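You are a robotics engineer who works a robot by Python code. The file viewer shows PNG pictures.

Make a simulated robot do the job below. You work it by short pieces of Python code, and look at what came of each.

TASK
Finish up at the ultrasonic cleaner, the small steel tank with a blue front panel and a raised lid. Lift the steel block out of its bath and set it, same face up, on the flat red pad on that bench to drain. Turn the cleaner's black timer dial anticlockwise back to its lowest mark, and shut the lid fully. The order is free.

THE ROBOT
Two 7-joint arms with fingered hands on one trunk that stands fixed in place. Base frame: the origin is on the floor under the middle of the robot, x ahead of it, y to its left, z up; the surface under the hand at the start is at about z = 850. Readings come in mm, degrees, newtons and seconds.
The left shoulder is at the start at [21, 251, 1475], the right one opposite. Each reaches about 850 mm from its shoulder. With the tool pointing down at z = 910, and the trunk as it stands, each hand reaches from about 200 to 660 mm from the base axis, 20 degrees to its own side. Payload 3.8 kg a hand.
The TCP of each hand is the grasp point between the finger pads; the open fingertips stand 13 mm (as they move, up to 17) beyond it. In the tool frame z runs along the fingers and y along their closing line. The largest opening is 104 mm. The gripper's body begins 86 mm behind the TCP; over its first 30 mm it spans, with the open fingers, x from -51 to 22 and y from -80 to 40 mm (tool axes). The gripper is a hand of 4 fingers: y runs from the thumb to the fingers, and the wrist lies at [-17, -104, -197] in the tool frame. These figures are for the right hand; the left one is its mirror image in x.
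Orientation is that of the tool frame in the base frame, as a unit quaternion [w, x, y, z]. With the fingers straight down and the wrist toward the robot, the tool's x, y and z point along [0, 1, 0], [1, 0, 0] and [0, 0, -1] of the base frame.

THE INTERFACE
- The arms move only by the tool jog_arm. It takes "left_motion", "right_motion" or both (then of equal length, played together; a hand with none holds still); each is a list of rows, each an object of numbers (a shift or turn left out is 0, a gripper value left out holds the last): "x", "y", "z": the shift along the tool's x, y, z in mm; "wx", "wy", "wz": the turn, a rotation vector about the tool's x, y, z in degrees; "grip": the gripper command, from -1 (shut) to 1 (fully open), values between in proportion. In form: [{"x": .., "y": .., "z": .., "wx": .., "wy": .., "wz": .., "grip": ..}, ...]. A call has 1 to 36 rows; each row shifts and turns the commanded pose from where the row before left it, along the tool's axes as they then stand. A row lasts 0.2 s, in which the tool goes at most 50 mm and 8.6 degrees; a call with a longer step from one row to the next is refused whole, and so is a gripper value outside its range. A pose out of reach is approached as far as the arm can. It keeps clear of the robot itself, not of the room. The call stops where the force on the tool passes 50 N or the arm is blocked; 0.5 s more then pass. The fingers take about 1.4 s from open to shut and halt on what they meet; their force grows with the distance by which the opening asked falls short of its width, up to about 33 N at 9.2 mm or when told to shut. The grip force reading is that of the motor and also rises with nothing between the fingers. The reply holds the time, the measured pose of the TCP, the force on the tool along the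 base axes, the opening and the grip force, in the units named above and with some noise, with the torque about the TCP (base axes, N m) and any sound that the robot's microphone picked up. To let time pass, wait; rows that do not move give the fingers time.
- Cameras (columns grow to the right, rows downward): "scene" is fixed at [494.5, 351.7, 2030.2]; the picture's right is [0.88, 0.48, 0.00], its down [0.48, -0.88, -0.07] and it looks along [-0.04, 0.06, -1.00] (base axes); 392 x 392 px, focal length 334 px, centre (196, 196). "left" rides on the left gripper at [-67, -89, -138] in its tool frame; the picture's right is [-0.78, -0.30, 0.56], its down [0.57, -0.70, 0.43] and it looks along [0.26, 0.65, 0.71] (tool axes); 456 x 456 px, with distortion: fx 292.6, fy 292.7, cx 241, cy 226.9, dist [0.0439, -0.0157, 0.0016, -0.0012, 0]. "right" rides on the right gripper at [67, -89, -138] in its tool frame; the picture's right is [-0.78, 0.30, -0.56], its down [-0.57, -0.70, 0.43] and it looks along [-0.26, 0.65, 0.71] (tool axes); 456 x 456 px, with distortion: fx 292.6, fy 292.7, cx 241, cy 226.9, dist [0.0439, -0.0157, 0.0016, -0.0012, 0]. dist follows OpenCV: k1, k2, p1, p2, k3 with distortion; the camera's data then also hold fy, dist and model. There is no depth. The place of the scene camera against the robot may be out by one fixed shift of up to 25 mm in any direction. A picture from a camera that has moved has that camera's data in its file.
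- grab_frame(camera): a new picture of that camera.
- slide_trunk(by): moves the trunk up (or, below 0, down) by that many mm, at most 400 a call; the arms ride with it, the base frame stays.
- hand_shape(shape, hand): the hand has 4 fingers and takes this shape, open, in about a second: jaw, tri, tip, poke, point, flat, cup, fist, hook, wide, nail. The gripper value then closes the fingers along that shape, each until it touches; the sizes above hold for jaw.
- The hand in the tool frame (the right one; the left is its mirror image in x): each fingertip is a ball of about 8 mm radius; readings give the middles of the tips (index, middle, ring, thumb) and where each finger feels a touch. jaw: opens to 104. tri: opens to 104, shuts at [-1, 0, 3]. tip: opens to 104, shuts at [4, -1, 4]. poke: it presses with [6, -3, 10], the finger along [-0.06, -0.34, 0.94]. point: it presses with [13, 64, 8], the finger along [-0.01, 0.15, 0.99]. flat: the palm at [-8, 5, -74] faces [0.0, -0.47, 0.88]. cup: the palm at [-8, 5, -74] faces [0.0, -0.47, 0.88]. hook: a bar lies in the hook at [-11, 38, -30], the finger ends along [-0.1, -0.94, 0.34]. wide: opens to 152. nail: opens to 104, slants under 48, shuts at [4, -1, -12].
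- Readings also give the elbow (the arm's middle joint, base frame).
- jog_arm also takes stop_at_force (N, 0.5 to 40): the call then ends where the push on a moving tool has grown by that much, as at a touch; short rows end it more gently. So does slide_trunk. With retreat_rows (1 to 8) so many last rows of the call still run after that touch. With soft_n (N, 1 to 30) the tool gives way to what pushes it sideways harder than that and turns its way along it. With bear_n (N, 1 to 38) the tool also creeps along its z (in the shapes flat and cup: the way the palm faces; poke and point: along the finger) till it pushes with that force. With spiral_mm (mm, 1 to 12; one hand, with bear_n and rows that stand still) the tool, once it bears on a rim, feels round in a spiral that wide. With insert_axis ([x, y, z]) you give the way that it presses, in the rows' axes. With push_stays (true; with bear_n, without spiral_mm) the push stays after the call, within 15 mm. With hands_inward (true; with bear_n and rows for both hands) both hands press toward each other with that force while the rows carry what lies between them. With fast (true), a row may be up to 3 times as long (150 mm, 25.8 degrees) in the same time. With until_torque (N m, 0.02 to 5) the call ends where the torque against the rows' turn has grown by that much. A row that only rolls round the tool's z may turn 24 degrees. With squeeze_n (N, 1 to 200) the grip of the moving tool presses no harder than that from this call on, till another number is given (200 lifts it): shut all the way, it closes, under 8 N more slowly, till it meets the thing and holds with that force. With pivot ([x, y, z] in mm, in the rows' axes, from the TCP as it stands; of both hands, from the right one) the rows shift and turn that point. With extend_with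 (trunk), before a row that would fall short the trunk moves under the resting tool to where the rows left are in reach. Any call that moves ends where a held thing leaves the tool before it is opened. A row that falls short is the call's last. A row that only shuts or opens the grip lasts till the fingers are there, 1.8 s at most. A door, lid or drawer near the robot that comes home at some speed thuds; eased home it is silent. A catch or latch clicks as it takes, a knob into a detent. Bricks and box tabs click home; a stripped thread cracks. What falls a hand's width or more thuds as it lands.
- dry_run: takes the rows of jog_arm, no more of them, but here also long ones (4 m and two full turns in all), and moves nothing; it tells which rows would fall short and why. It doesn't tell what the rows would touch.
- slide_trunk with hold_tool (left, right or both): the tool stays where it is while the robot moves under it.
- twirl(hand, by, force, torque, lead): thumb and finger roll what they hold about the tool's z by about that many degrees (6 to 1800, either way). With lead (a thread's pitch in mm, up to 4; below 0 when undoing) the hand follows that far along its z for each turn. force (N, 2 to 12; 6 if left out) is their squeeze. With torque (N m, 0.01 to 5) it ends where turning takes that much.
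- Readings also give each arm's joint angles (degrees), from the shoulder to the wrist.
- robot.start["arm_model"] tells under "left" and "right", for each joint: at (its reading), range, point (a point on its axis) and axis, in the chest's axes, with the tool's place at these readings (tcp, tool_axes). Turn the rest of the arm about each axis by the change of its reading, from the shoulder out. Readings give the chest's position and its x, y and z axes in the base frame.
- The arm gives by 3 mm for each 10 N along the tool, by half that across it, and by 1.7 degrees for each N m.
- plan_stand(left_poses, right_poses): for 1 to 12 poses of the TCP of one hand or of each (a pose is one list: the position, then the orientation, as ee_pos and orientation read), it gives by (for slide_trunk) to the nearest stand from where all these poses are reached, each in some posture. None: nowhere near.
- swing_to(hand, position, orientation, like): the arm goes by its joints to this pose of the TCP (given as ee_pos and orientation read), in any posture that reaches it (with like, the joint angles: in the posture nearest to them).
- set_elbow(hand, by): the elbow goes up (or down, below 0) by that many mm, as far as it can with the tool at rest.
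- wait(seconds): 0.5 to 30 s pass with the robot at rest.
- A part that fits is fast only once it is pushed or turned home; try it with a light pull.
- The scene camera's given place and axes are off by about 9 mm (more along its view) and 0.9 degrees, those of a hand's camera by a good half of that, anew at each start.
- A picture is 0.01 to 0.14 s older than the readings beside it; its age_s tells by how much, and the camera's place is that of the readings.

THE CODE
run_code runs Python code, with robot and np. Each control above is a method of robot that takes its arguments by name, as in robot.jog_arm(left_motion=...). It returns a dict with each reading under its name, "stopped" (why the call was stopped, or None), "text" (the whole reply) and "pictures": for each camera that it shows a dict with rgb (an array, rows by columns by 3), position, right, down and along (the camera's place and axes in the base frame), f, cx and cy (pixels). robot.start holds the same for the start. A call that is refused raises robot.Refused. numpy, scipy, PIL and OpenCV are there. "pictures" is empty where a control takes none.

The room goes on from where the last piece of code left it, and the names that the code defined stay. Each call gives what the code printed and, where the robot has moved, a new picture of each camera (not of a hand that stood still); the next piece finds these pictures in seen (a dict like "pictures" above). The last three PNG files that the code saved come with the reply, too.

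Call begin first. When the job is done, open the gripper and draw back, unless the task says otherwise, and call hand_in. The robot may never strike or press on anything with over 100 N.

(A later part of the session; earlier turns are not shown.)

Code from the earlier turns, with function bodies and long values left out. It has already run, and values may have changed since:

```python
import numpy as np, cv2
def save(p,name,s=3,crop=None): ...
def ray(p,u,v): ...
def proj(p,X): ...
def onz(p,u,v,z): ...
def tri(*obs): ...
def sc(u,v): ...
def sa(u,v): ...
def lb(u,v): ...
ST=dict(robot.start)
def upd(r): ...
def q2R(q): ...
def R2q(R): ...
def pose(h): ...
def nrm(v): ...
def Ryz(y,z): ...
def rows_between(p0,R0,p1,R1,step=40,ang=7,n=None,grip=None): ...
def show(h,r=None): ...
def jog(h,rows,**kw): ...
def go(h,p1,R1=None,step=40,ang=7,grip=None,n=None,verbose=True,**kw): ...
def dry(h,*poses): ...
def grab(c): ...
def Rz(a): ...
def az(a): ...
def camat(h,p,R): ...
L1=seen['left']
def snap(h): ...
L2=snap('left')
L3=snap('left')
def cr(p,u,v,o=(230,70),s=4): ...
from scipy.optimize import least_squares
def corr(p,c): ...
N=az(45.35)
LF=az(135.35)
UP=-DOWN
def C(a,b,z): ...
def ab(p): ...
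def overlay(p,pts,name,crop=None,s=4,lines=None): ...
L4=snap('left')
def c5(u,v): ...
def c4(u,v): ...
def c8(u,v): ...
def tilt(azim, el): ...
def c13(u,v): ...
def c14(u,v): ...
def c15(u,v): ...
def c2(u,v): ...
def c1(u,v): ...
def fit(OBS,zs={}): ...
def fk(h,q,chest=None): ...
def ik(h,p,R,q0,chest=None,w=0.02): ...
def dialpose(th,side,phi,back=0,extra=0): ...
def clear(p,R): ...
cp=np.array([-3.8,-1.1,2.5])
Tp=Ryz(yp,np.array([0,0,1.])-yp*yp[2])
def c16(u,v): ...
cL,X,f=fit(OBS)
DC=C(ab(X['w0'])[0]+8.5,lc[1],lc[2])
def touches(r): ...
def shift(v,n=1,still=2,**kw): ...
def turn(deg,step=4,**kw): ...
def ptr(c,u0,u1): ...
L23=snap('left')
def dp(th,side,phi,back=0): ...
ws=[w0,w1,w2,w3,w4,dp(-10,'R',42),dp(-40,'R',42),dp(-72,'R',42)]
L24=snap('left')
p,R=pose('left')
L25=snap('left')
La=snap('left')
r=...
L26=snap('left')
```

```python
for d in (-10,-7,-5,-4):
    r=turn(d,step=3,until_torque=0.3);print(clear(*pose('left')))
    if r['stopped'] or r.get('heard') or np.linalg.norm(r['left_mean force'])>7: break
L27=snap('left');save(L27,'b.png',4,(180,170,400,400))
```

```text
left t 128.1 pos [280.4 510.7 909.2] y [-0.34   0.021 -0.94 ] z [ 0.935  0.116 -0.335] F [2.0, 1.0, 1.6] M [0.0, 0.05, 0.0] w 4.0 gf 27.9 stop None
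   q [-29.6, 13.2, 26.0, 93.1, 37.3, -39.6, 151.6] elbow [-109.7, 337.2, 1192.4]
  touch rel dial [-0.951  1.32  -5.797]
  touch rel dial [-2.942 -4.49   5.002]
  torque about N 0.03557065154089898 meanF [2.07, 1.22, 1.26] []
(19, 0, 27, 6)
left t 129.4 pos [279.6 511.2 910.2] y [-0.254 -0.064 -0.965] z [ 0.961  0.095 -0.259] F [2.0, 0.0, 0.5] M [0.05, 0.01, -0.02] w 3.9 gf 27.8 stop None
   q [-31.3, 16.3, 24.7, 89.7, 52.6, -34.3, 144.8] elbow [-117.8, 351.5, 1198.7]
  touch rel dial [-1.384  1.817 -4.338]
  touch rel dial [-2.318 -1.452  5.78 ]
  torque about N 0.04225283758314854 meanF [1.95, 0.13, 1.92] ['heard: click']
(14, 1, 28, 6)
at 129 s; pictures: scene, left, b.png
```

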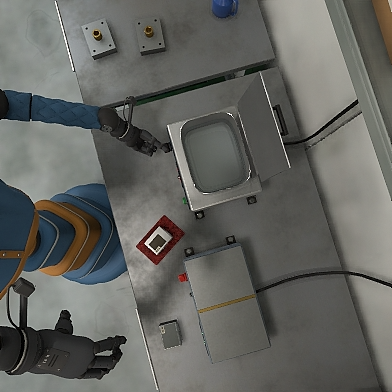

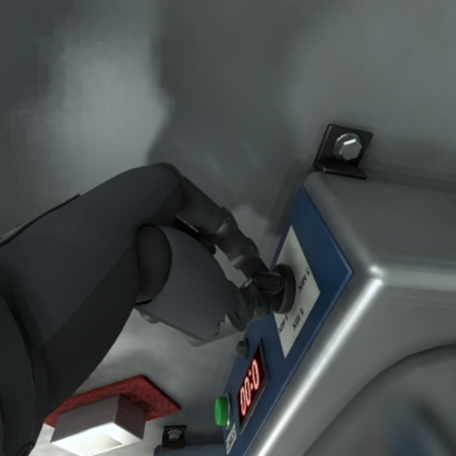

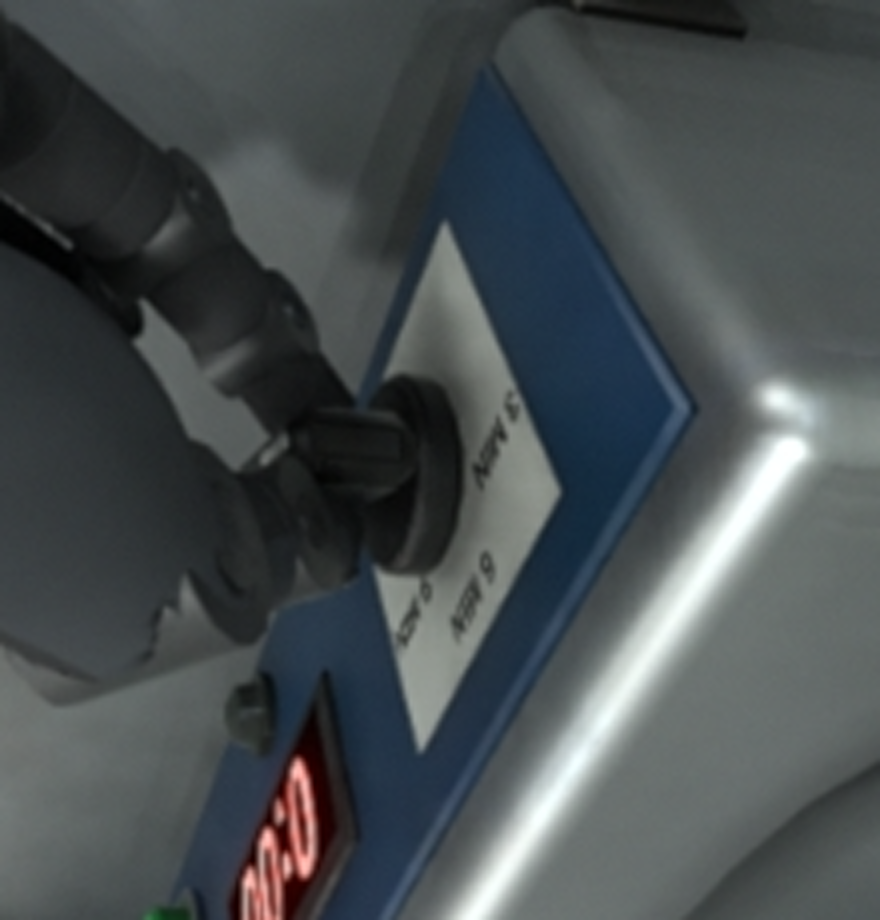

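```python
r=jog('left',[dict(grip=-0.75),dict(grip=-0.55),dict()]);show('left');touches(r)
r=shift(-35*N,n=4,still=1,stop_at_force=5);show('left')
r=shift(-20*N+40*UP,n=3,still=1);show('left')
r=go('left',C(475,225,955),tilt(45,62),step=20,ang=5)
L28=snap('left');u,v=proj(corr(L28,cL),[DC])[0].round().astype(int);o28=(u-75,v-75)
save(L28,'a.png',7,(u-75,v-75,u+75,v+75))
```

```text
left t 131.3 pos [279.4 511.3 910.5] y [-0.254 -0.064 -0.965] z [ 0.961  0.095 -0.259] F [0.6, 0.7, -0.1] M [-0.03, 0.0, -0.01] w 23.4 gf 0.1 stop None
   q [-31.3, 16.3, 24.7, 89.7, 52.6, -34.3, 144.8] elbow [-117.8, 351.5, 1198.7]
left t 133.1 pos [256.5 485.8 909.8] y [-0.254 -0.064 -0.965] z [ 0.961  0.095 -0.259] F [-0.8, -0.4, -0.6] M [0.01, -0.02, -0.01] w 23.4 gf 0.1 stop None
   q [-35.4, 12.4, 24.8, 94.1, 50.9, -33.0, 144.6] elbow [-136.4, 329.6, 1207.9]
left t 134.4 pos [240.2 471.8 949.7] y [-0.254 -0.064 -0.965] z [ 0.961  0.095 -0.259] F [-0.4, -0.4, 0.0] M [0.0, 0.02, 0.0] w 23.4 gf 0.0 stop None
   q [-41.2, 9.8, 27.0, 105.6, 46.6, -37.3, 150.3] elbow [-168.1, 318.0, 1222.4]
left t 141.1 pos [174.5 495.6 955.3] y [0.629 0.618 0.472] z [ 0.336  0.33  -0.882] F [-0.2, -0.2, -0.1] M [-0.01, 0.02, -0.03] w 23.4 gf 0.1 stop None
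   q [-51.9, 15.8, 10.4, 107.4, -71.2, -34.7, 111.5] elbow [-204.4, 344.3, 1260.7]
at 141 s; pictures: scene, left, a.png
```

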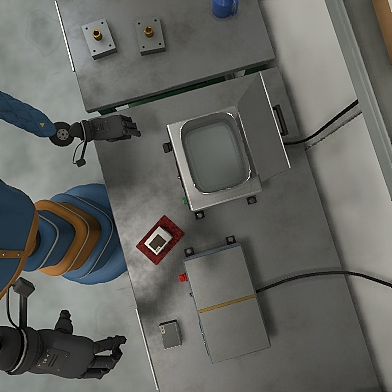

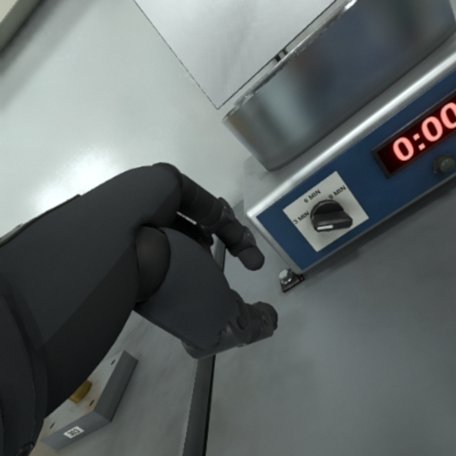

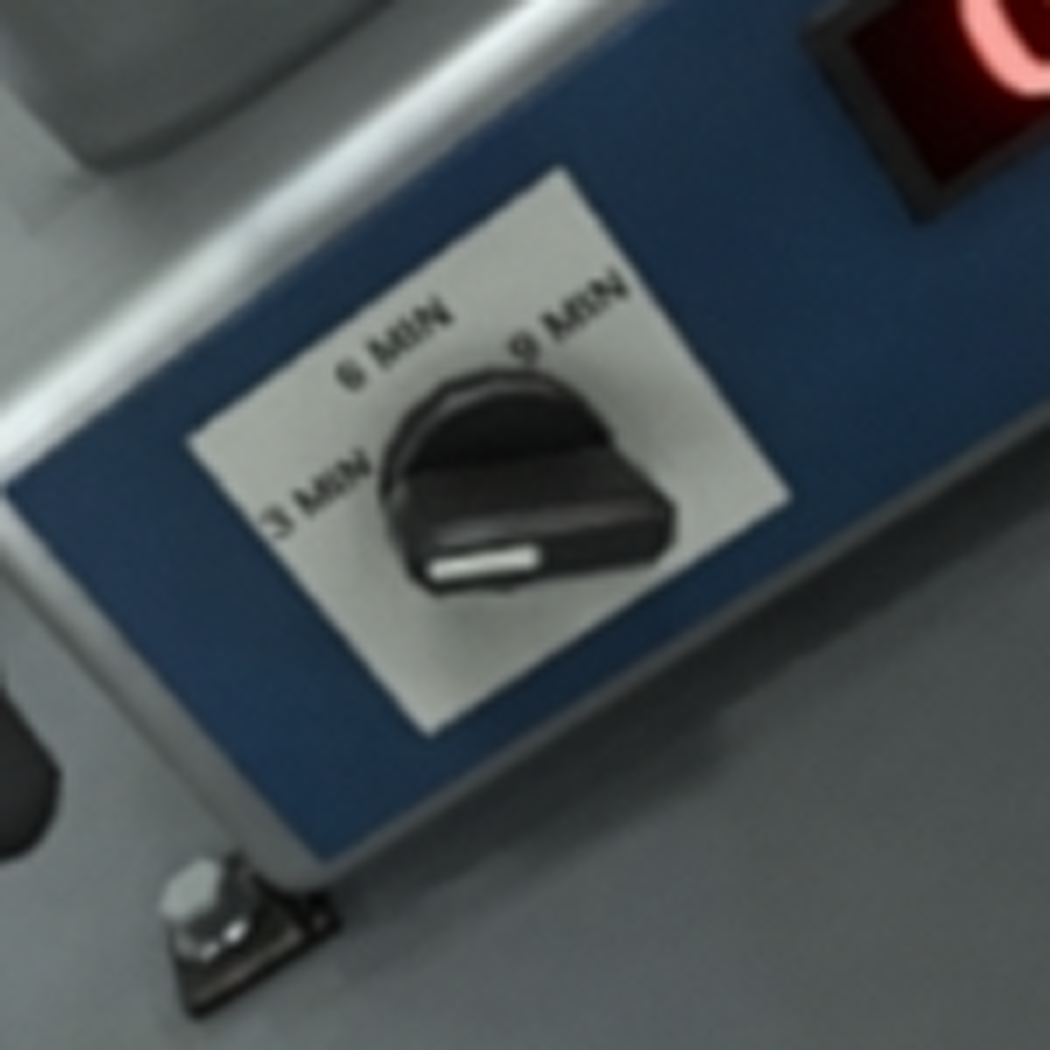

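```python
def ptr2(c,u0,u1,o,s):
    c=corr(c,cL);q=[]
    for uv in (u0,u1):
        a,d=ray(c,*cr(c,*uv,o,s)[1:]);q.append(ab(a+d*(558.2-a@N)/(d@N)))
    e=q[1]-q[0];return np.degrees(np.arctan2(-e[1],e[2]))
print('pointer',ptr2(L28,(540,557),(430,570),o28,7))
rim=[]
for p,l in [(L3,[(60,917),(400,990),(590,1015),(705,993),(770,935),(800,840),(812,700),(833,380),(815,330),(765,294),(670,282),(400,315),(110,370)]),(L2,[(150,1025),(220,1000),(400,870),(800,515),(870,445),(900,375),(700,197),(460,112),(200,275)]),(L1,[(330,780),(280,760),(640,650),(900,515),(720,88),(450,232),(160,480),(230,700)])]:
    rim+=[ray(corr(p,cL),*cr(p,u,v)[1:]) for u,v in l]
rim+=[ray(corr(L4,cL),*c4(u,v)[1:]) for u,v in [(385,862),(440,868),(620,850),(680,830),(715,785),(710,680),(660,490),(615,355),(590,338),(347,780)]]
def rr(x):
    a0,a1,b0,b1,rad,z=x;o=[]
    for s,d in rim:
        q=ab(s+d*(z-s[2])/d[2]);v=np.abs(q[:2]-[(a0+a1)/2,(b0+b1)/2])-[(a1-a0)/2-rad,(b1-b0)/2-rad]
        o.append(np.linalg.norm(np.maximum(v,0))+min(max(v),0)-rad)
    return o
s=least_squares(rr,[621,800,-40,192,45,1031]);print(s.x,np.round(s.fun,1))
for k in ['lidTL','lidTR','lidBL','lidBR','hL','hR']: print(k,ab(X[k]))
S=seen['scene']
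for uv in [(720,70),(903,645),(828,270),(882,443),(800,290),(852,450)]:
    print(uv,[ab(onz(*sc(*uv),z)).round() for z in (1200,1220,1238)])
save(L28,'a.png',5,(180,0,400,160))
save(L23,'b.png',3,(0,100,260,456))
```

```text
pointer -57.88261922068533
[ 621.551  797.253  -39.748  190.931   43.571 1034.657] [-0.8  0.2 -1.1  0.4 -0.1 -1.9 -1.3 -0.   1.   0.7 -1.3  1.6  0.1  0.  -1.3  2.1  0.7  1.1  1.7  0.8  0.4  2.1 -0.6 -0.8  0.2  0.8  0.1 -2.3 -1.6
  1.4 -0.  -0.1  0.5  0.7  0.8 -2.7  0.1 -0.4 -0.5 -0.7]
lidTL [ 850.981  197.041 1237.761]
lidTR [ 837.891  -28.869 1240.108]
lidBL [ 815.946  198.241 1049.572]
lidBR [ 812.729  -48.283 1050.899]
hL [ 811.309  172.216 1038.101]
hR [ 810.522  -23.871 1037.876]
(720, 70) [array([ 864.,  214., 1200.]), array([ 858.,  206., 1220.]), array([ 852.,  199., 1238.])]
(903, 645) [array([ 862.,  -45., 1200.]), array([ 856.,  -46., 1220.]), array([ 850.,  -47., 1238.])]
(828, 270) [array([ 881.,  117., 1200.]), array([ 875.,  112., 1220.]), array([ 868.,  107., 1238.])]
(882, 443) [array([ 880.,   40., 1200.]), array([ 874.,   36., 1220.]), array([ 867.,   33., 1238.])]
(800, 290) [array([ 867.,  112., 1200.]), array([ 861.,  107., 1220.]), array([ 855.,  102., 1238.])]
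(852, 450) [array([ 867.,   40., 1200.]), array([ 861.,   37., 1220.]), array([ 855.,   34., 1238.])]
at 141 s; pictures: a.png, b.png
```

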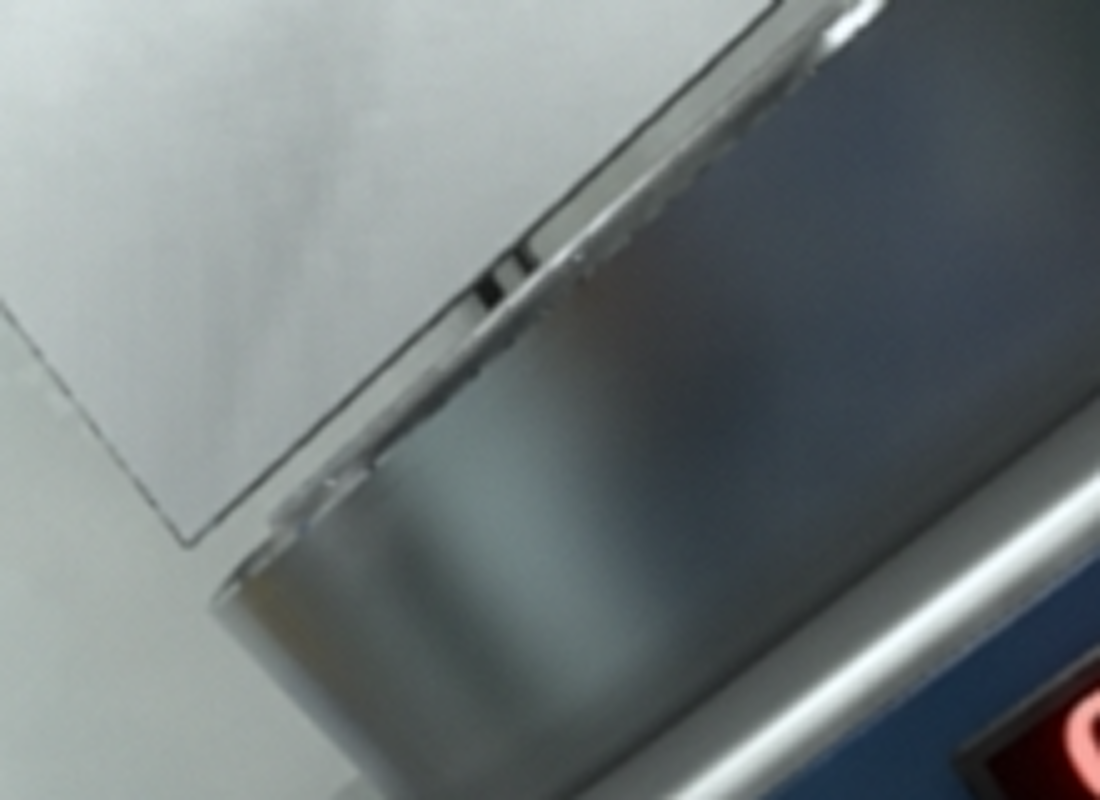

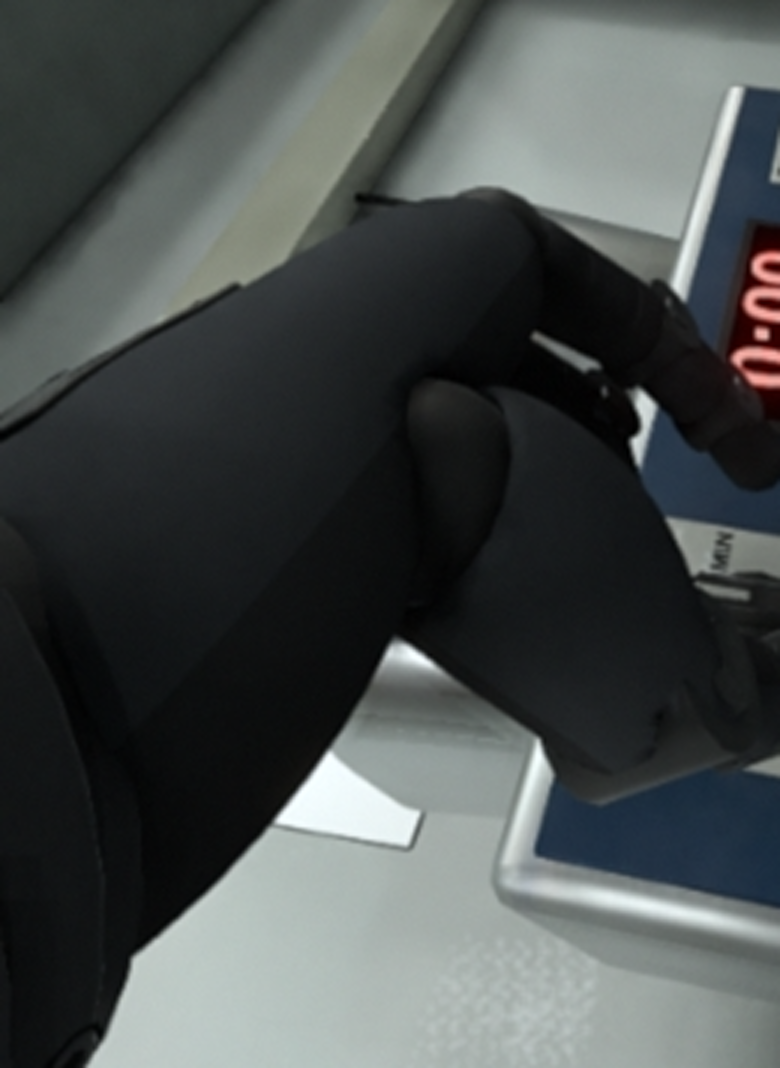

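```python
HA,HZ=815.8,1039.5
def uu(t): t=np.radians(t);return -N*np.cos(t)+UP*np.sin(t)
def nn(t): t=np.radians(t);return N*np.sin(t)+UP*np.cos(t)
def lidpt(th,s,sb=None,off=-2): return C(HA,198-(s if sb is None else sb),HZ)+uu(th)*(202-s)+nn(th)*off
PSI=38
def beta(th): return np.interp(th,[0,101],[-12,12])
def lidpose(th,s=14,back=0,off=-2):
    t=th-beta(th);ps=np.radians(PSI);z=-(uu(t)*np.cos(ps)+LF*np.sin(ps))
    R=Ryz(nn(t),z)@Tp.T
    zl=-(uu(th)*np.cos(ps)+LF*np.sin(ps))
    return lidpt(th,s,off=off)-R@cp-back*zl,R
q=np.array([10,30,10,60,0,-50,0.])
for th,bk in [(101,60),(101,0),(80,0),(60,0),(40,0),(20,0),(0,0),(0,50)]:
    w=lidpose(th,back=bk);q,e=ik('left',*w,q);J=fk('left',q)[2];print(th,bk,ab(w[0]).round(),q.round(),round(e,1),ab(J[3]).round(),ab(J[5]).round(),clear(*w))
wa=(C(520,230,1120),tilt(35,70));wb=(C(720,240,1290),lidpose(101)[1])
r=dry('left',wa,wb,lidpose(101,back=60),*[lidpose(t) for t in (101,90,75,60,45,30,15,0)])
```

```text
101 60 [ 859.  226. 1270.] [ 36.  49.  45.  56.  32. -79.  17.] 0.0 [ 468.  250. 1331.] [ 739.  332. 1426.] (416, 5, 301, 5)
101 0 [ 850.  189. 1224.] [ 31.  42.  46.  62.  30. -76.  19.] 0.0 [ 451.  230. 1294.] [ 730.  295. 1380.] (369, 5, 254, 5)
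80 0 [ 781.  189. 1224.] [ 15.  25.  59.  93.  36. -72.  14.] 0.0 [ 367.  214. 1209.] [ 624.  295. 1341.] (368, 5, 253, 5)
60 0 [ 720.  189. 1201.] [  5.  10.  66. 106.  49. -59.  -2.] 0.0 [ 278.  192. 1165.] [ 537.  295. 1272.] (337, 15, 222, 15)
40 0 [ 671.  189. 1158.] [  4.  -4.  75. 103.  75. -51. -38.] 0.0 [ 217.  147. 1154.] [ 476.  295. 1179.] (267, 15, 153, 15)
20 0 [ 639.  189. 1102.] [ 10.  -7.  88.  85. 100. -65. -77.] 0.0 [ 224.  114. 1158.] [ 445.  295. 1070.] (169, 9, 78, 15)
0 0 [ 628.  189. 1037.] [  12.    6.   95.   45.  113.  -88. -110.] 0.0 [ 281.  164. 1165.] [450. 295. 956.] (54, 9, 24, 15)
0 50 [ 589.  219. 1037.] [   8.    4.   97.   50.  115.  -91. -105.] 0.0 [ 254.  171. 1159.] [410. 326. 956.] (54, 9, 39, 6)
every row is in reach
left fingertips at the last pose, as now bent (base frame): [[313.0, 581.0, 1056.0], [259.0, 583.0, 1033.0], [248.0, 598.0, 1024.0], [309.0, 572.0, 1017.0]]
at 141 s; pictures: scene
```

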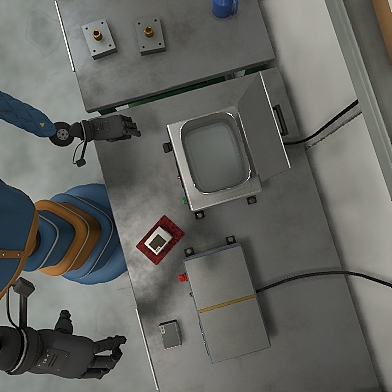

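```python
r=go('left',*wa,step=25,ang=5,grip=-0.15)
r=go('left',C(730,250,1295),wb[1],step=25,ang=5)
L29=snap('left')
r=go('left',*lidpose(101,back=70),step=15)
L30=snap('left')
pts=[X['lidTL'],X['lidBL'],C(851,-48,1238),lidpt(101,14)]
overlay(corr(L29,cL),pts,'a.png',None,2);overlay(corr(L30,cL),pts,'b.png',None,2)
```

```text
left t 143.0 pos [ 203.1  533.3 1119.2] y [0.767 0.544 0.339] z [ 0.277  0.196 -0.941] F [0.5, -0.3, 1.0] M [0.01, 0.0, 0.0] w 44.0 gf 0.1 stop None
   q [-66.4, 25.3, 38.1, 135.9, -0.6, -36.3, 57.5] elbow [-227.9, 406.6, 1342.1]
left t 145.8 pos [ 333.6  693.4 1295.4] y [ 0.496  0.862 -0.11 ] z [ 0.483 -0.379 -0.789] F [-0.5, -1.1, -0.3] M [-0.02, -0.02, 0.01] w 44.0 gf 0.0 stop None
   q [-42.0, 57.6, 67.5, 96.8, 73.3, -65.7, 49.9] elbow [-68.8, 536.9, 1357.3]
left t 148.2 pos [ 441.8  776.6 1277.3] y [ 0.494  0.862 -0.113] z [ 0.49  -0.383 -0.783] F [0.5, 0.0, 0.4] M [0.02, 0.01, 0.03] w 44.0 gf 0.0 stop None
   q [-27.8, 90.6, 18.4, 55.6, 115.6, -39.2, 30.2] elbow [51.7, 573.7, 1474.4]
at 148 s; pictures: scene, left, a.png, b.png
```

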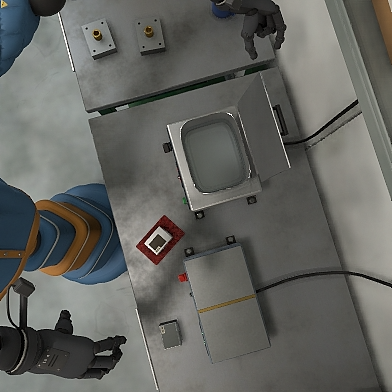

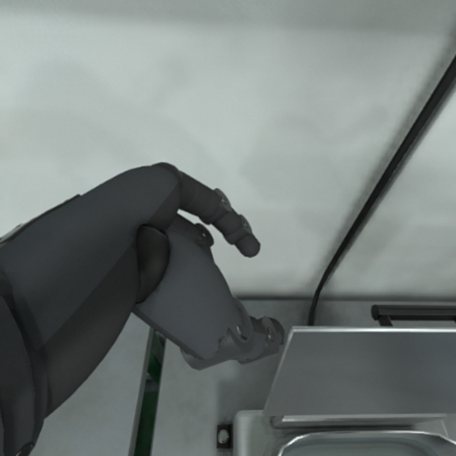

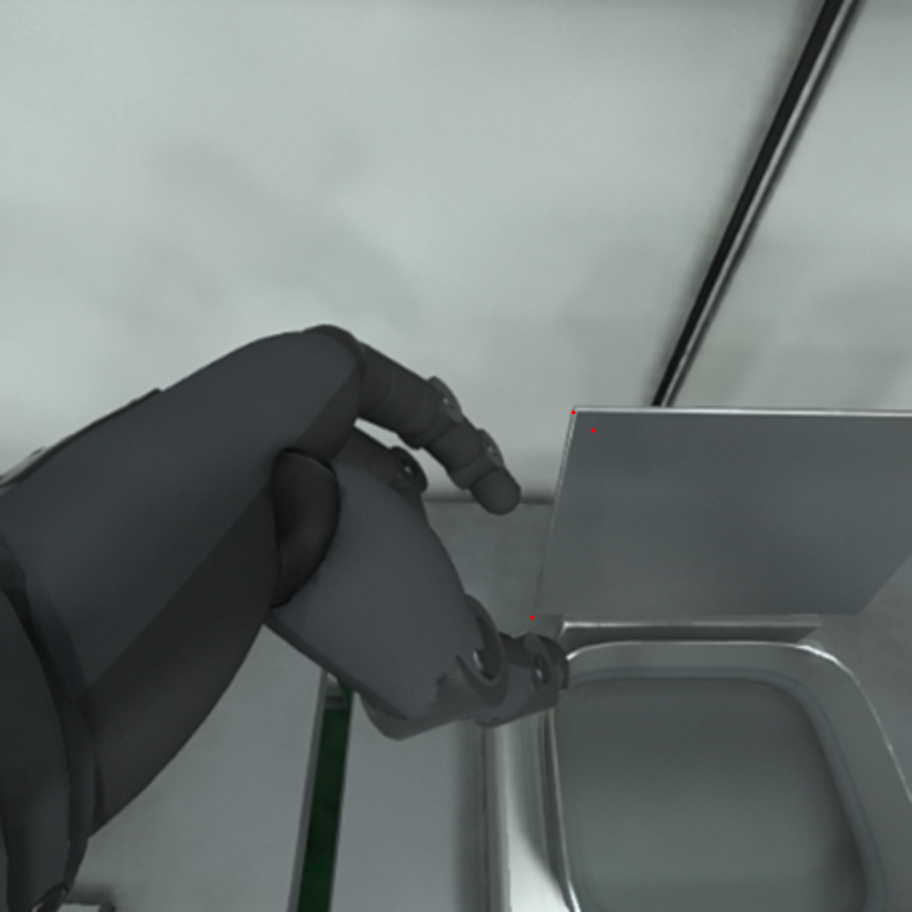

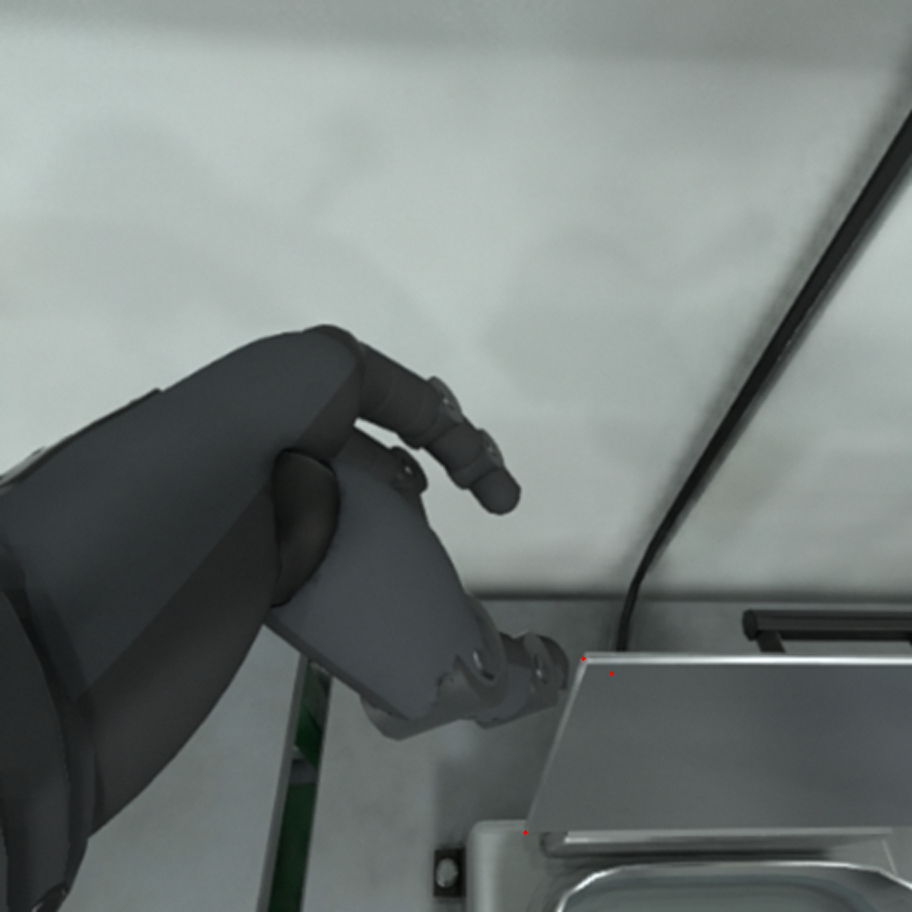

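```python
r=go('left',*lidpose(101,back=30,off=-1),step=10)
r=go('left',*lidpose(101,off=-1),step=4,stop_at_force=3)
def lidrel(p,th):
    d=p-C(HA,198,HZ);return np.array([202-d@uu(th),-d@LF,d@nn(th)])
def state(r,th):
    p,R=pose('left');ft=np.array(ST['left_fingertips'])
    print('  index',lidrel(p+R@ft[0],th),'thumb',lidrel(p+R@ft[3],th),'touch',[None if t is None else lidrel(p+R@np.array(t),th).round(1).tolist() for t in (r.get('left_touch') or [])],'meanF n,u',None if 'left_mean force' not in r else np.round([np.array(r['left_mean force'])@nn(th),np.array(r['left_mean force'])@uu(th)],2),r.get('heard'))
r=jog('left',[dict(grip=-0.5),dict(grip=-0.7),dict(grip=-0.82),dict(),dict()],squeeze_n=8);show('left');state(r,101)
L31=snap('left');save(L31,'a.png',4,(180,170,400,400))
```

```text
left t 149.6 pos [ 453.8  754.3 1247.3] y [ 0.494  0.862 -0.113] z [ 0.49  -0.383 -0.783] F [-0.3, 0.6, 0.8] M [-0.03, -0.01, -0.05] w 44.0 gf 0.1 stop None
   q [-31.2, 91.3, 14.7, 60.9, 116.5, -31.7, 34.5] elbow [54.6, 572.8, 1472.6]
left t 151.7 pos [ 463.6  738.2 1223.4] y [ 0.49   0.865 -0.108] z [ 0.49  -0.376 -0.786] F [0.2, -0.4, 0.3] M [0.01, -0.03, -0.01] w 44.0 gf 0.1 stop None
   q [-37.1, 94.3, 12.1, 64.2, 120.5, -23.9, 36.9] elbow [62.8, 571.2, 1481.7]
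left t 155.2 pos [ 463.   735.8 1221.6] y [ 0.489  0.865 -0.111] z [ 0.49  -0.378 -0.786] F [-1.4, -1.8, 0.3] M [-0.02, -0.03, -0.04] w 7.4 gf 2.7 stop None
   q [-37.0, 94.3, 12.1, 64.3, 120.5, -24.0, 37.0] elbow [62.8, 571.2, 1481.7]
  index [14.581 16.628  3.894] thumb [ 19.787  13.664 -12.708] touch [[13.9, 15.7, -3.0], None, None, [19.3, 14.9, -7.1]] meanF n,u [-1.18 -0.01] None
at 155 s; pictures: scene, left, a.png
```

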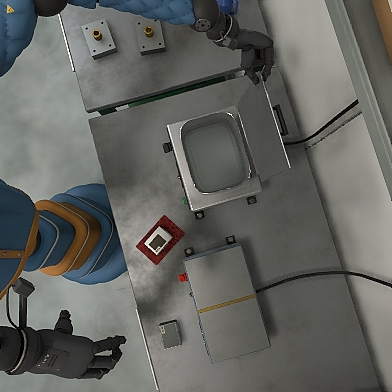

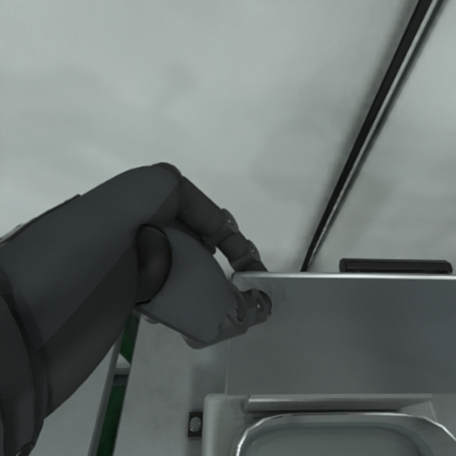

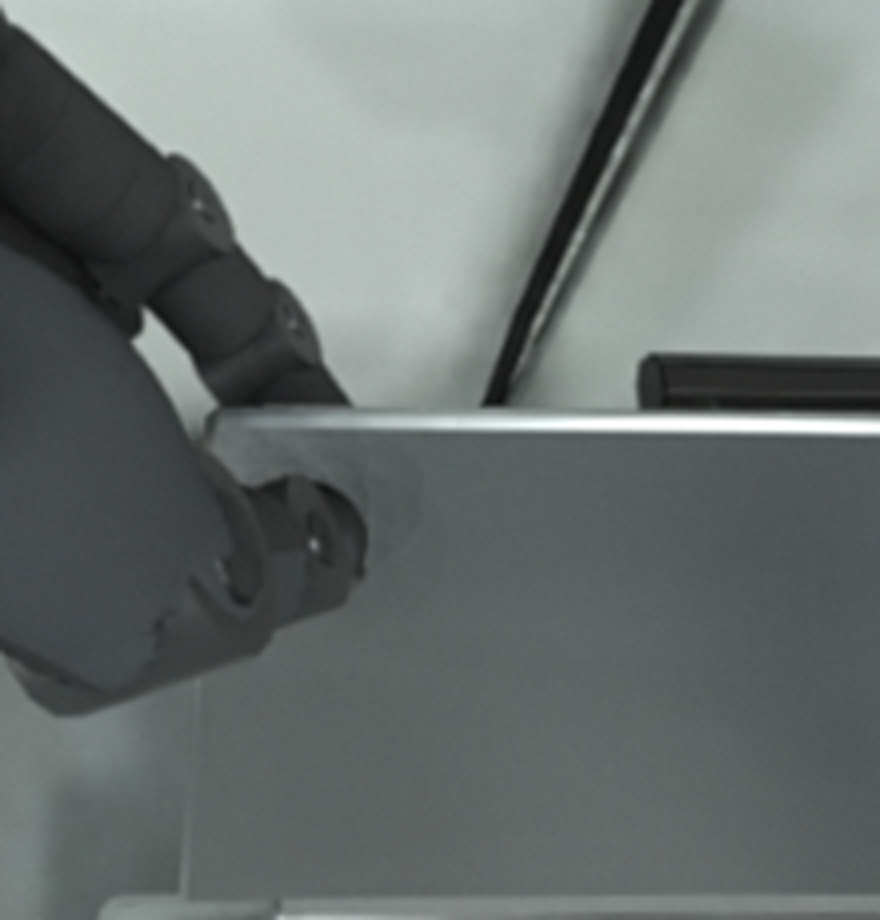

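```python
def arc(t0,t1,dt=2.5,s0=14,s1=None,off=-2,**kw):
    s1=s0 if s1 is None else s1
    n=int(np.ceil(abs(t1-t0)/dt));p,R=pose('left');rows=[]
    for t,s in zip(np.linspace(t0,t1,n+1)[1:],np.linspace(s0,s1,n+1)[1:]):
        p1,R1=lidpose(t,s,off=off);rows+=rows_between(p,R,p1,R1,n=1);p,R=p1,R1
    r=jog('left',rows+[dict()]*3,**kw);show('left');state(r,t1);return r
r=arc(101,90,stop_at_force=10)
if not r['stopped']: r=arc(90,72,stop_at_force=10)
L32=snap('left');overlay(corr(L32,cL),[lidpt(72,0,off=-3.5),lidpt(72,192,0,off=-3.5)],'a.png',(180,170,400,456),4)
```

```text
left t 156.0 pos [ 462.2  735.5 1224.7] y [ 0.489  0.866 -0.109] z [ 0.492 -0.376 -0.785] F [0.7, -0.3, 0.3] M [0.0, 0.0, 0.0] w 7.4 gf 0.1 stop stopped in row 2 (left hand): the held thing left the tool; the commanded pose is now the measured one
   q [-32.1, 93.0, 9.1, 65.1, 117.0, -24.7, 38.7] elbow [59.7, 573.8, 1477.5]
  index [16.108 15.079 46.046] thumb [17.867 15.79  18.937] touch [] meanF n,u None None
at 156 s; pictures: scene, a.png
```

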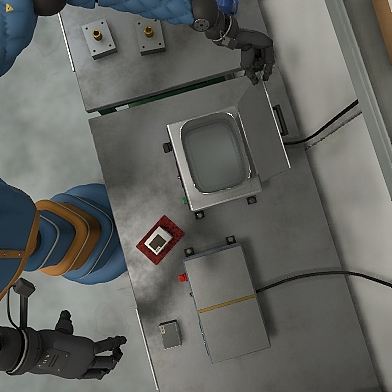

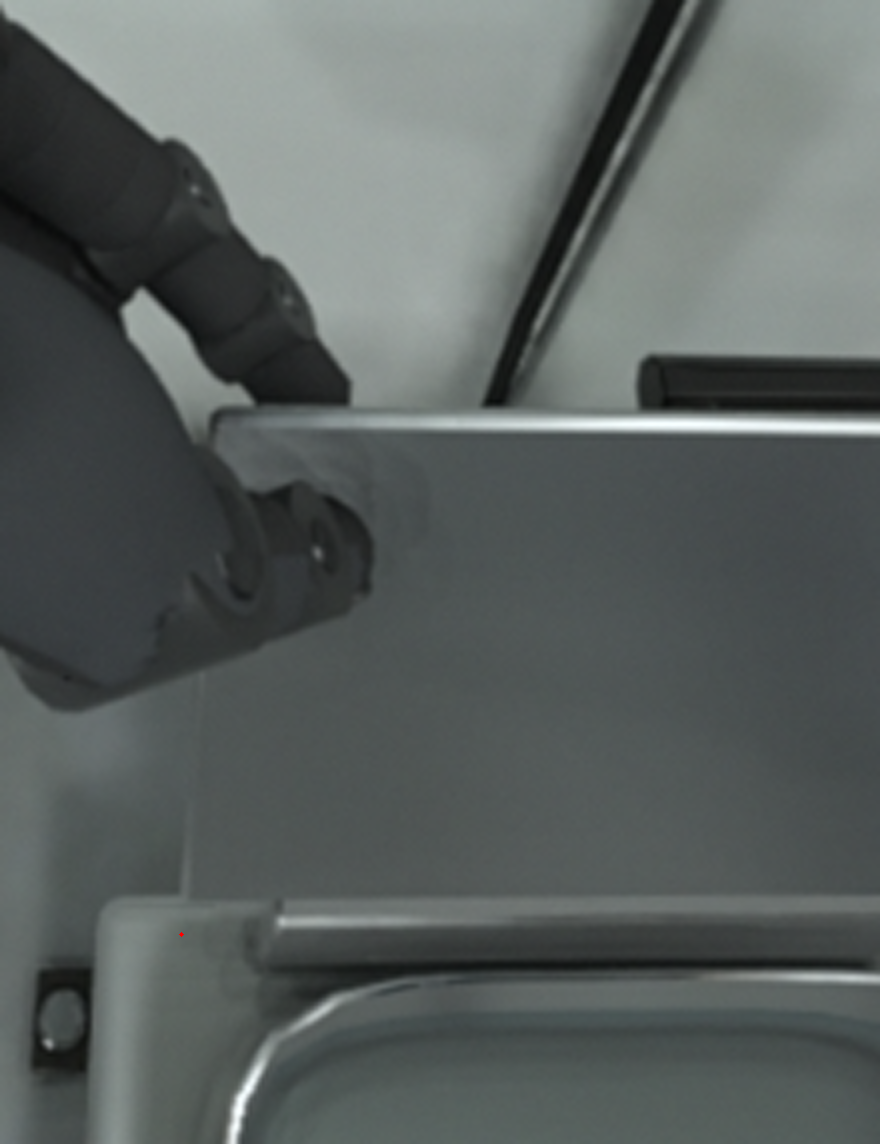

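```python
r=jog('left',[dict(),dict()]);show('left');state(r,101)
r=arc(101,90,stop_at_force=10)
if not r['stopped']: r=arc(90,72,stop_at_force=10)
L32=snap('left');overlay(corr(L32,cL),[lidpt(72,0,off=-3.5),lidpt(72,192,0,off=-3.5)],'a.png',(180,170,400,456),4)
```

```text
left t 156.7 pos [ 462.7  737.9 1224.2] y [ 0.489  0.866 -0.109] z [ 0.492 -0.376 -0.785] F [-0.4, 0.6, 1.0] M [0.02, 0.04, 0.01] w 7.5 gf 0.1 stop None
   q [-32.4, 93.1, 9.2, 64.9, 117.4, -24.7, 38.5] elbow [57.6, 569.8, 1476.8]
  index [10.835 13.748 11.847] thumb [ 17.734  14.459 -14.429] touch [] meanF n,u [-0.43  0.06] None
left t 160.0 pos [ 434.2  708.7 1228.4] y [0.497 0.867 0.031] z [ 0.571 -0.3   -0.764] F [1.0, 0.3, -0.4] M [0.0, -0.01, 0.0] w 7.3 gf 0.1 stop None
   q [-37.0, 69.9, 38.5, 83.8, 70.8, -34.1, 57.1] elbow [-16.2, 560.0, 1388.5]
  index [11.809 14.632  6.913] thumb [ 16.081  14.638 -19.542] touch [[10.8, 14.9, 0.4], None, None, None] meanF n,u [ 1.06 -0.16] None
left t 163.2 pos [ 396.4  670.  1217.6] y [0.47  0.844 0.258] z [ 0.692 -0.17  -0.702] F [0.1, 0.4, -0.4] M [0.0, -0.07, -0.01] w 9.5 gf 0.1 stop None
   q [-38.1, 50.6, 43.7, 101.4, 45.3, -28.8, 62.9] elbow [-80.7, 512.3, 1311.3]
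  index [12.699 14.752 11.314] thumb [ 15.894  14.974 -15.811] touch [[12.8, 14.0, 4.2], None, None, None] meanF n,u [ 0.82 -0.13] None
at 163 s; pictures: scene, left, a.png
```

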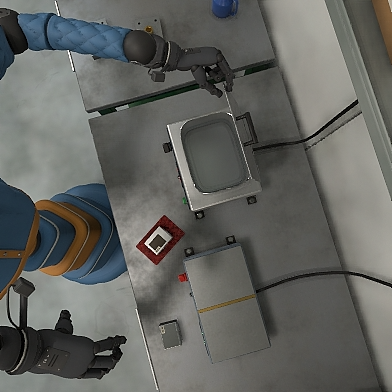

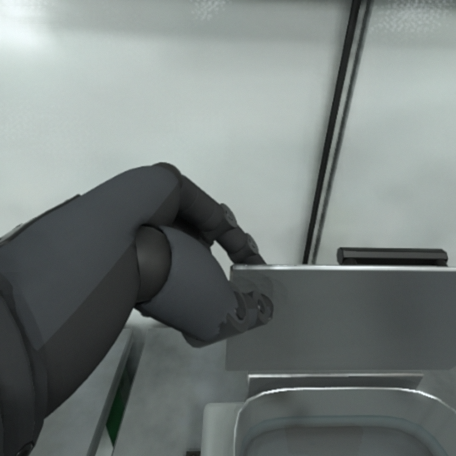

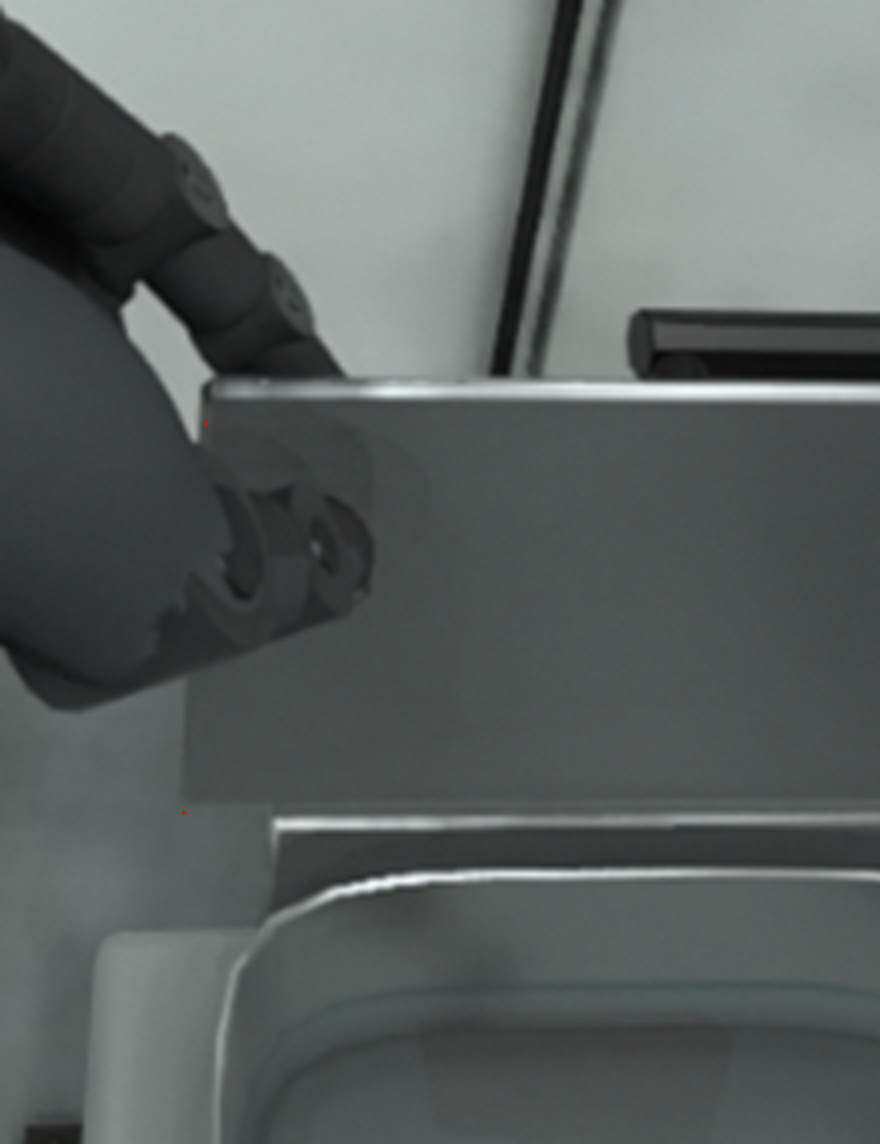

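```python
r=arc(72,46,stop_at_force=8)
La=snap('left')
if not r['stopped']: r=arc(46,20,stop_at_force=8)
r=upd(robot.wait(seconds=1));state(r,20)
L33=snap('left')
overlay(corr(La,cL),[lidpt(46,0,off=-3.5),lidpt(46,192,0,off=-3.5)],'a.png',(180,170,400,456),4)
overlay(corr(L33,cL),[lidpt(20,0,off=-3.5),lidpt(20,192,0,off=-3.5)],'b.png',(180,170,400,456),4)
```

```text
left t 168.1 pos [ 346.   620.5 1172. ] y [0.372 0.737 0.565] z [ 0.845 -0.018 -0.534] F [0.3, 0.4, -0.7] M [-0.03, 0.0, 0.0] w 9.4 gf 0.0 stop None
   q [-36.8, 27.2, 39.5, 106.1, 28.4, -3.4, 52.6] elbow [-125.6, 414.0, 1236.1]
  index [15.73  13.765 11.563] thumb [ 16.182  13.831 -15.746] touch [] meanF n,u [0.75 0.14] None
left t 172.2 pos [ 315.3  585.1 1101.4] y [0.206 0.573 0.793] z [ 0.947  0.088 -0.31 ] F [0.4, -1.6, 1.1] M [-0.02, -0.01, 0.0] w 8.6 gf 0.0 stop None
   q [-31.4, 17.7, 30.7, 86.8, 19.1, 35.5, 44.7] elbow [-115.3, 360.7, 1204.7]
  index [15.402 16.767 11.101] thumb [ 12.703  16.901 -16.079] touch [] meanF n,u [0.23 0.  ] None
  index [15.339 16.776 11.195] thumb [ 12.651  16.895 -15.986] touch [] meanF n,u [-0.06  0.04] None
at 173 s; pictures: scene, left, a.png, b.png
```

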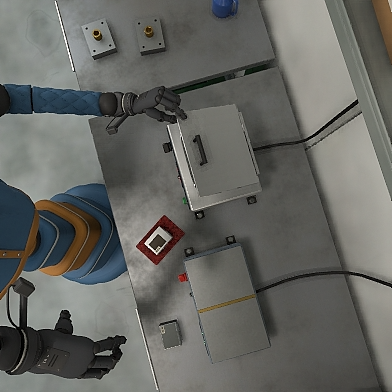

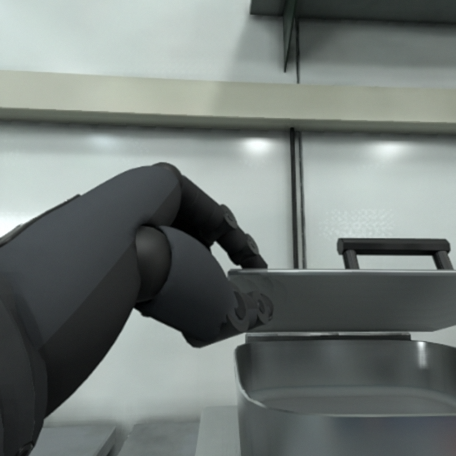

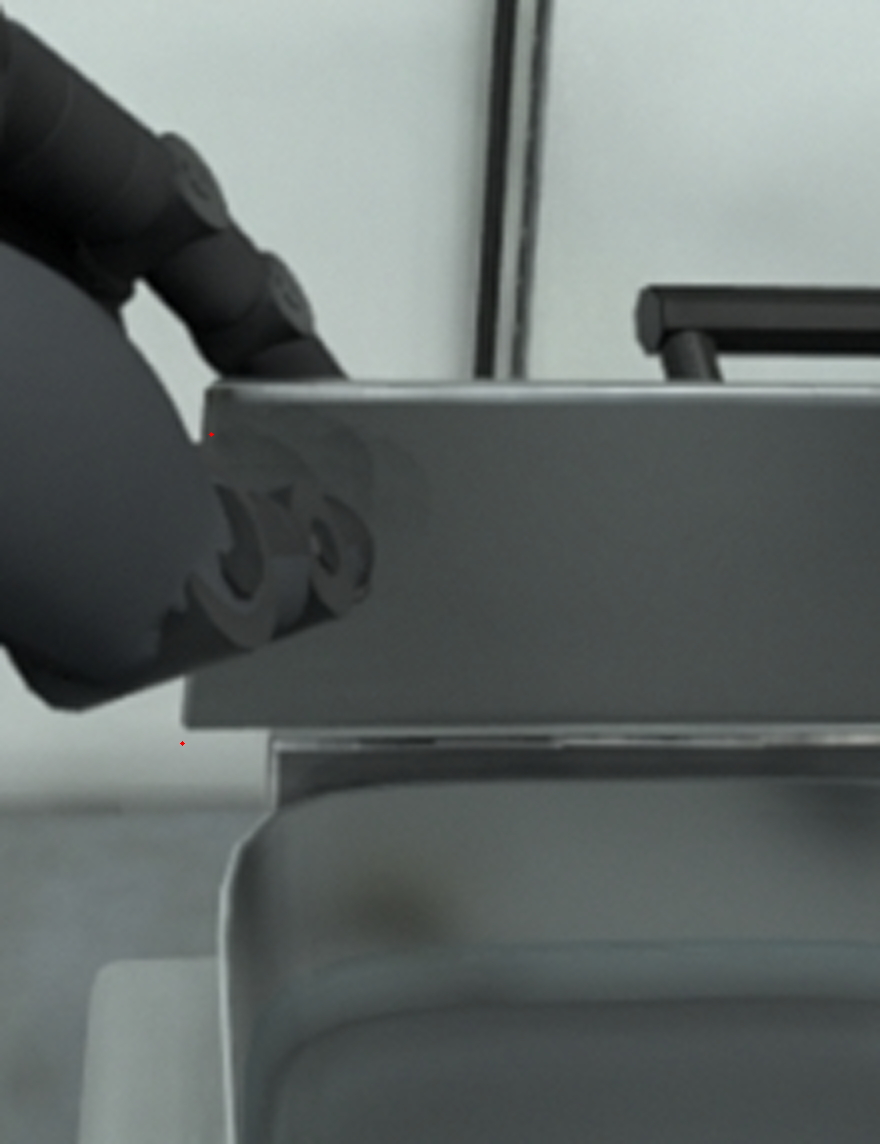

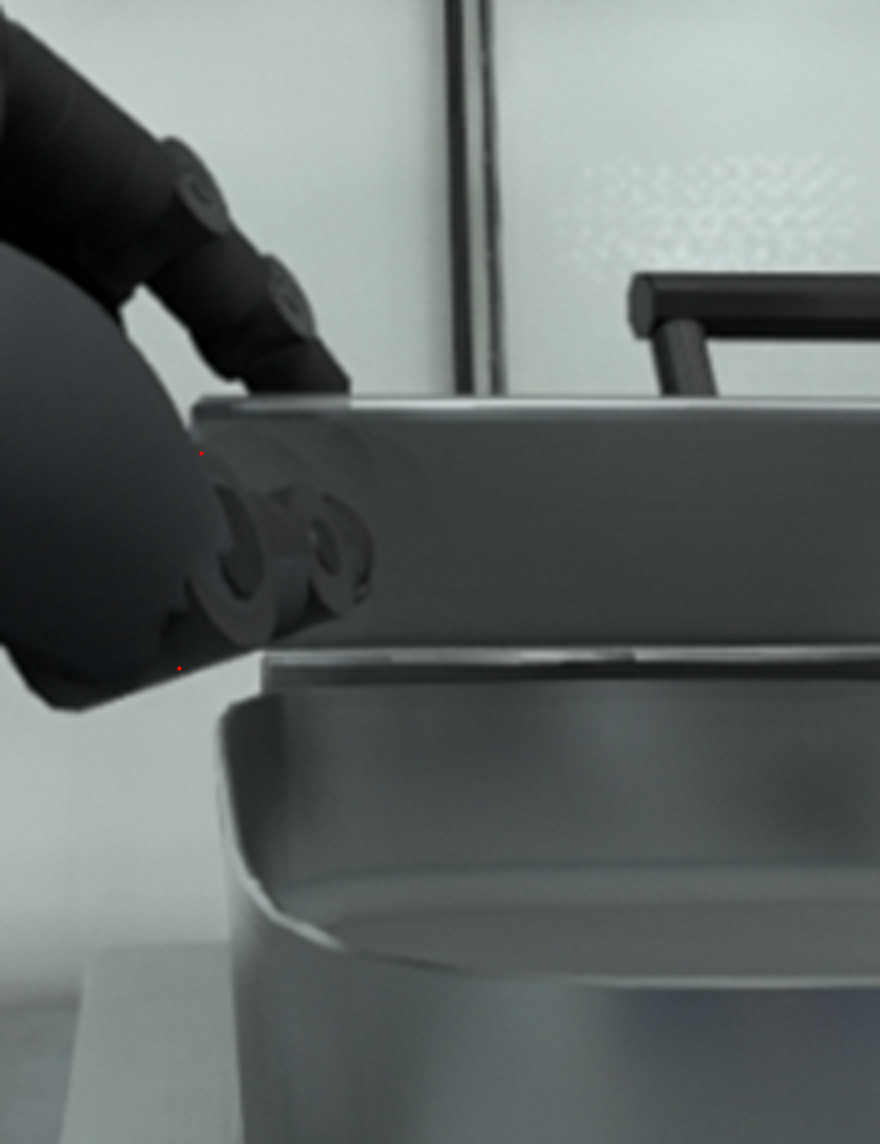

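```python
r=arc(20,7,dt=2,s0=13,s1=7,stop_at_force=5)
La=snap('left');save(La,'a.png',4,(180,170,400,400))
if not r['stopped']:
    r=arc(7,-3,dt=0.6,s0=7,stop_at_force=4);state(r,0)
L34=snap('left');save(L34,'b.png',4,(180,170,456,400))
```

```text
left t 175.8 pos [ 299.5  581.6 1060.5] y [0.106 0.471 0.875] z [ 0.978  0.109 -0.177] F [-0.3, 0.3, 0.3] M [-0.01, 0.0, 0.0] w 8.1 gf 0.1 stop None
   q [-23.7, 18.3, 27.1, 65.4, 15.2, 59.5, 44.4] elbow [-75.4, 365.9, 1186.1]
  index [11.801  7.968 11.2  ] thumb [  7.641   8.145 -15.794] touch [] meanF n,u [0.17 0.05] None
left t 179.8 pos [ 296.3  579.4 1032.6] y [0.014 0.378 0.926] z [ 0.989  0.134 -0.07 ] F [-0.8, -0.1, 4.2] M [-0.01, -0.04, -0.01] w 8.0 gf 0.2 stop stopped in row 17 (left hand): the force on the tool changed by as much as was asked; the commanded pose now lies on the row's line, as far along as the tool got
   q [-11.4, 20.7, 24.5, 40.0, 12.3, 80.6, 43.8] elbow [-12.9, 374.5, 1176.4]
  index [10.775  6.461 18.56 ] thumb [ 4.505  7.378 -9.923] touch [[10.1, 7.3, 12.6], None, None, None] meanF n,u None None
  index [10.066  6.461  8.527] thumb [  5.295   7.378 -20.246] touch [[9.7, 7.3, 2.5], None, None, None] meanF n,u None None
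at 180 s; pictures: scene, left, a.png, b.png
```

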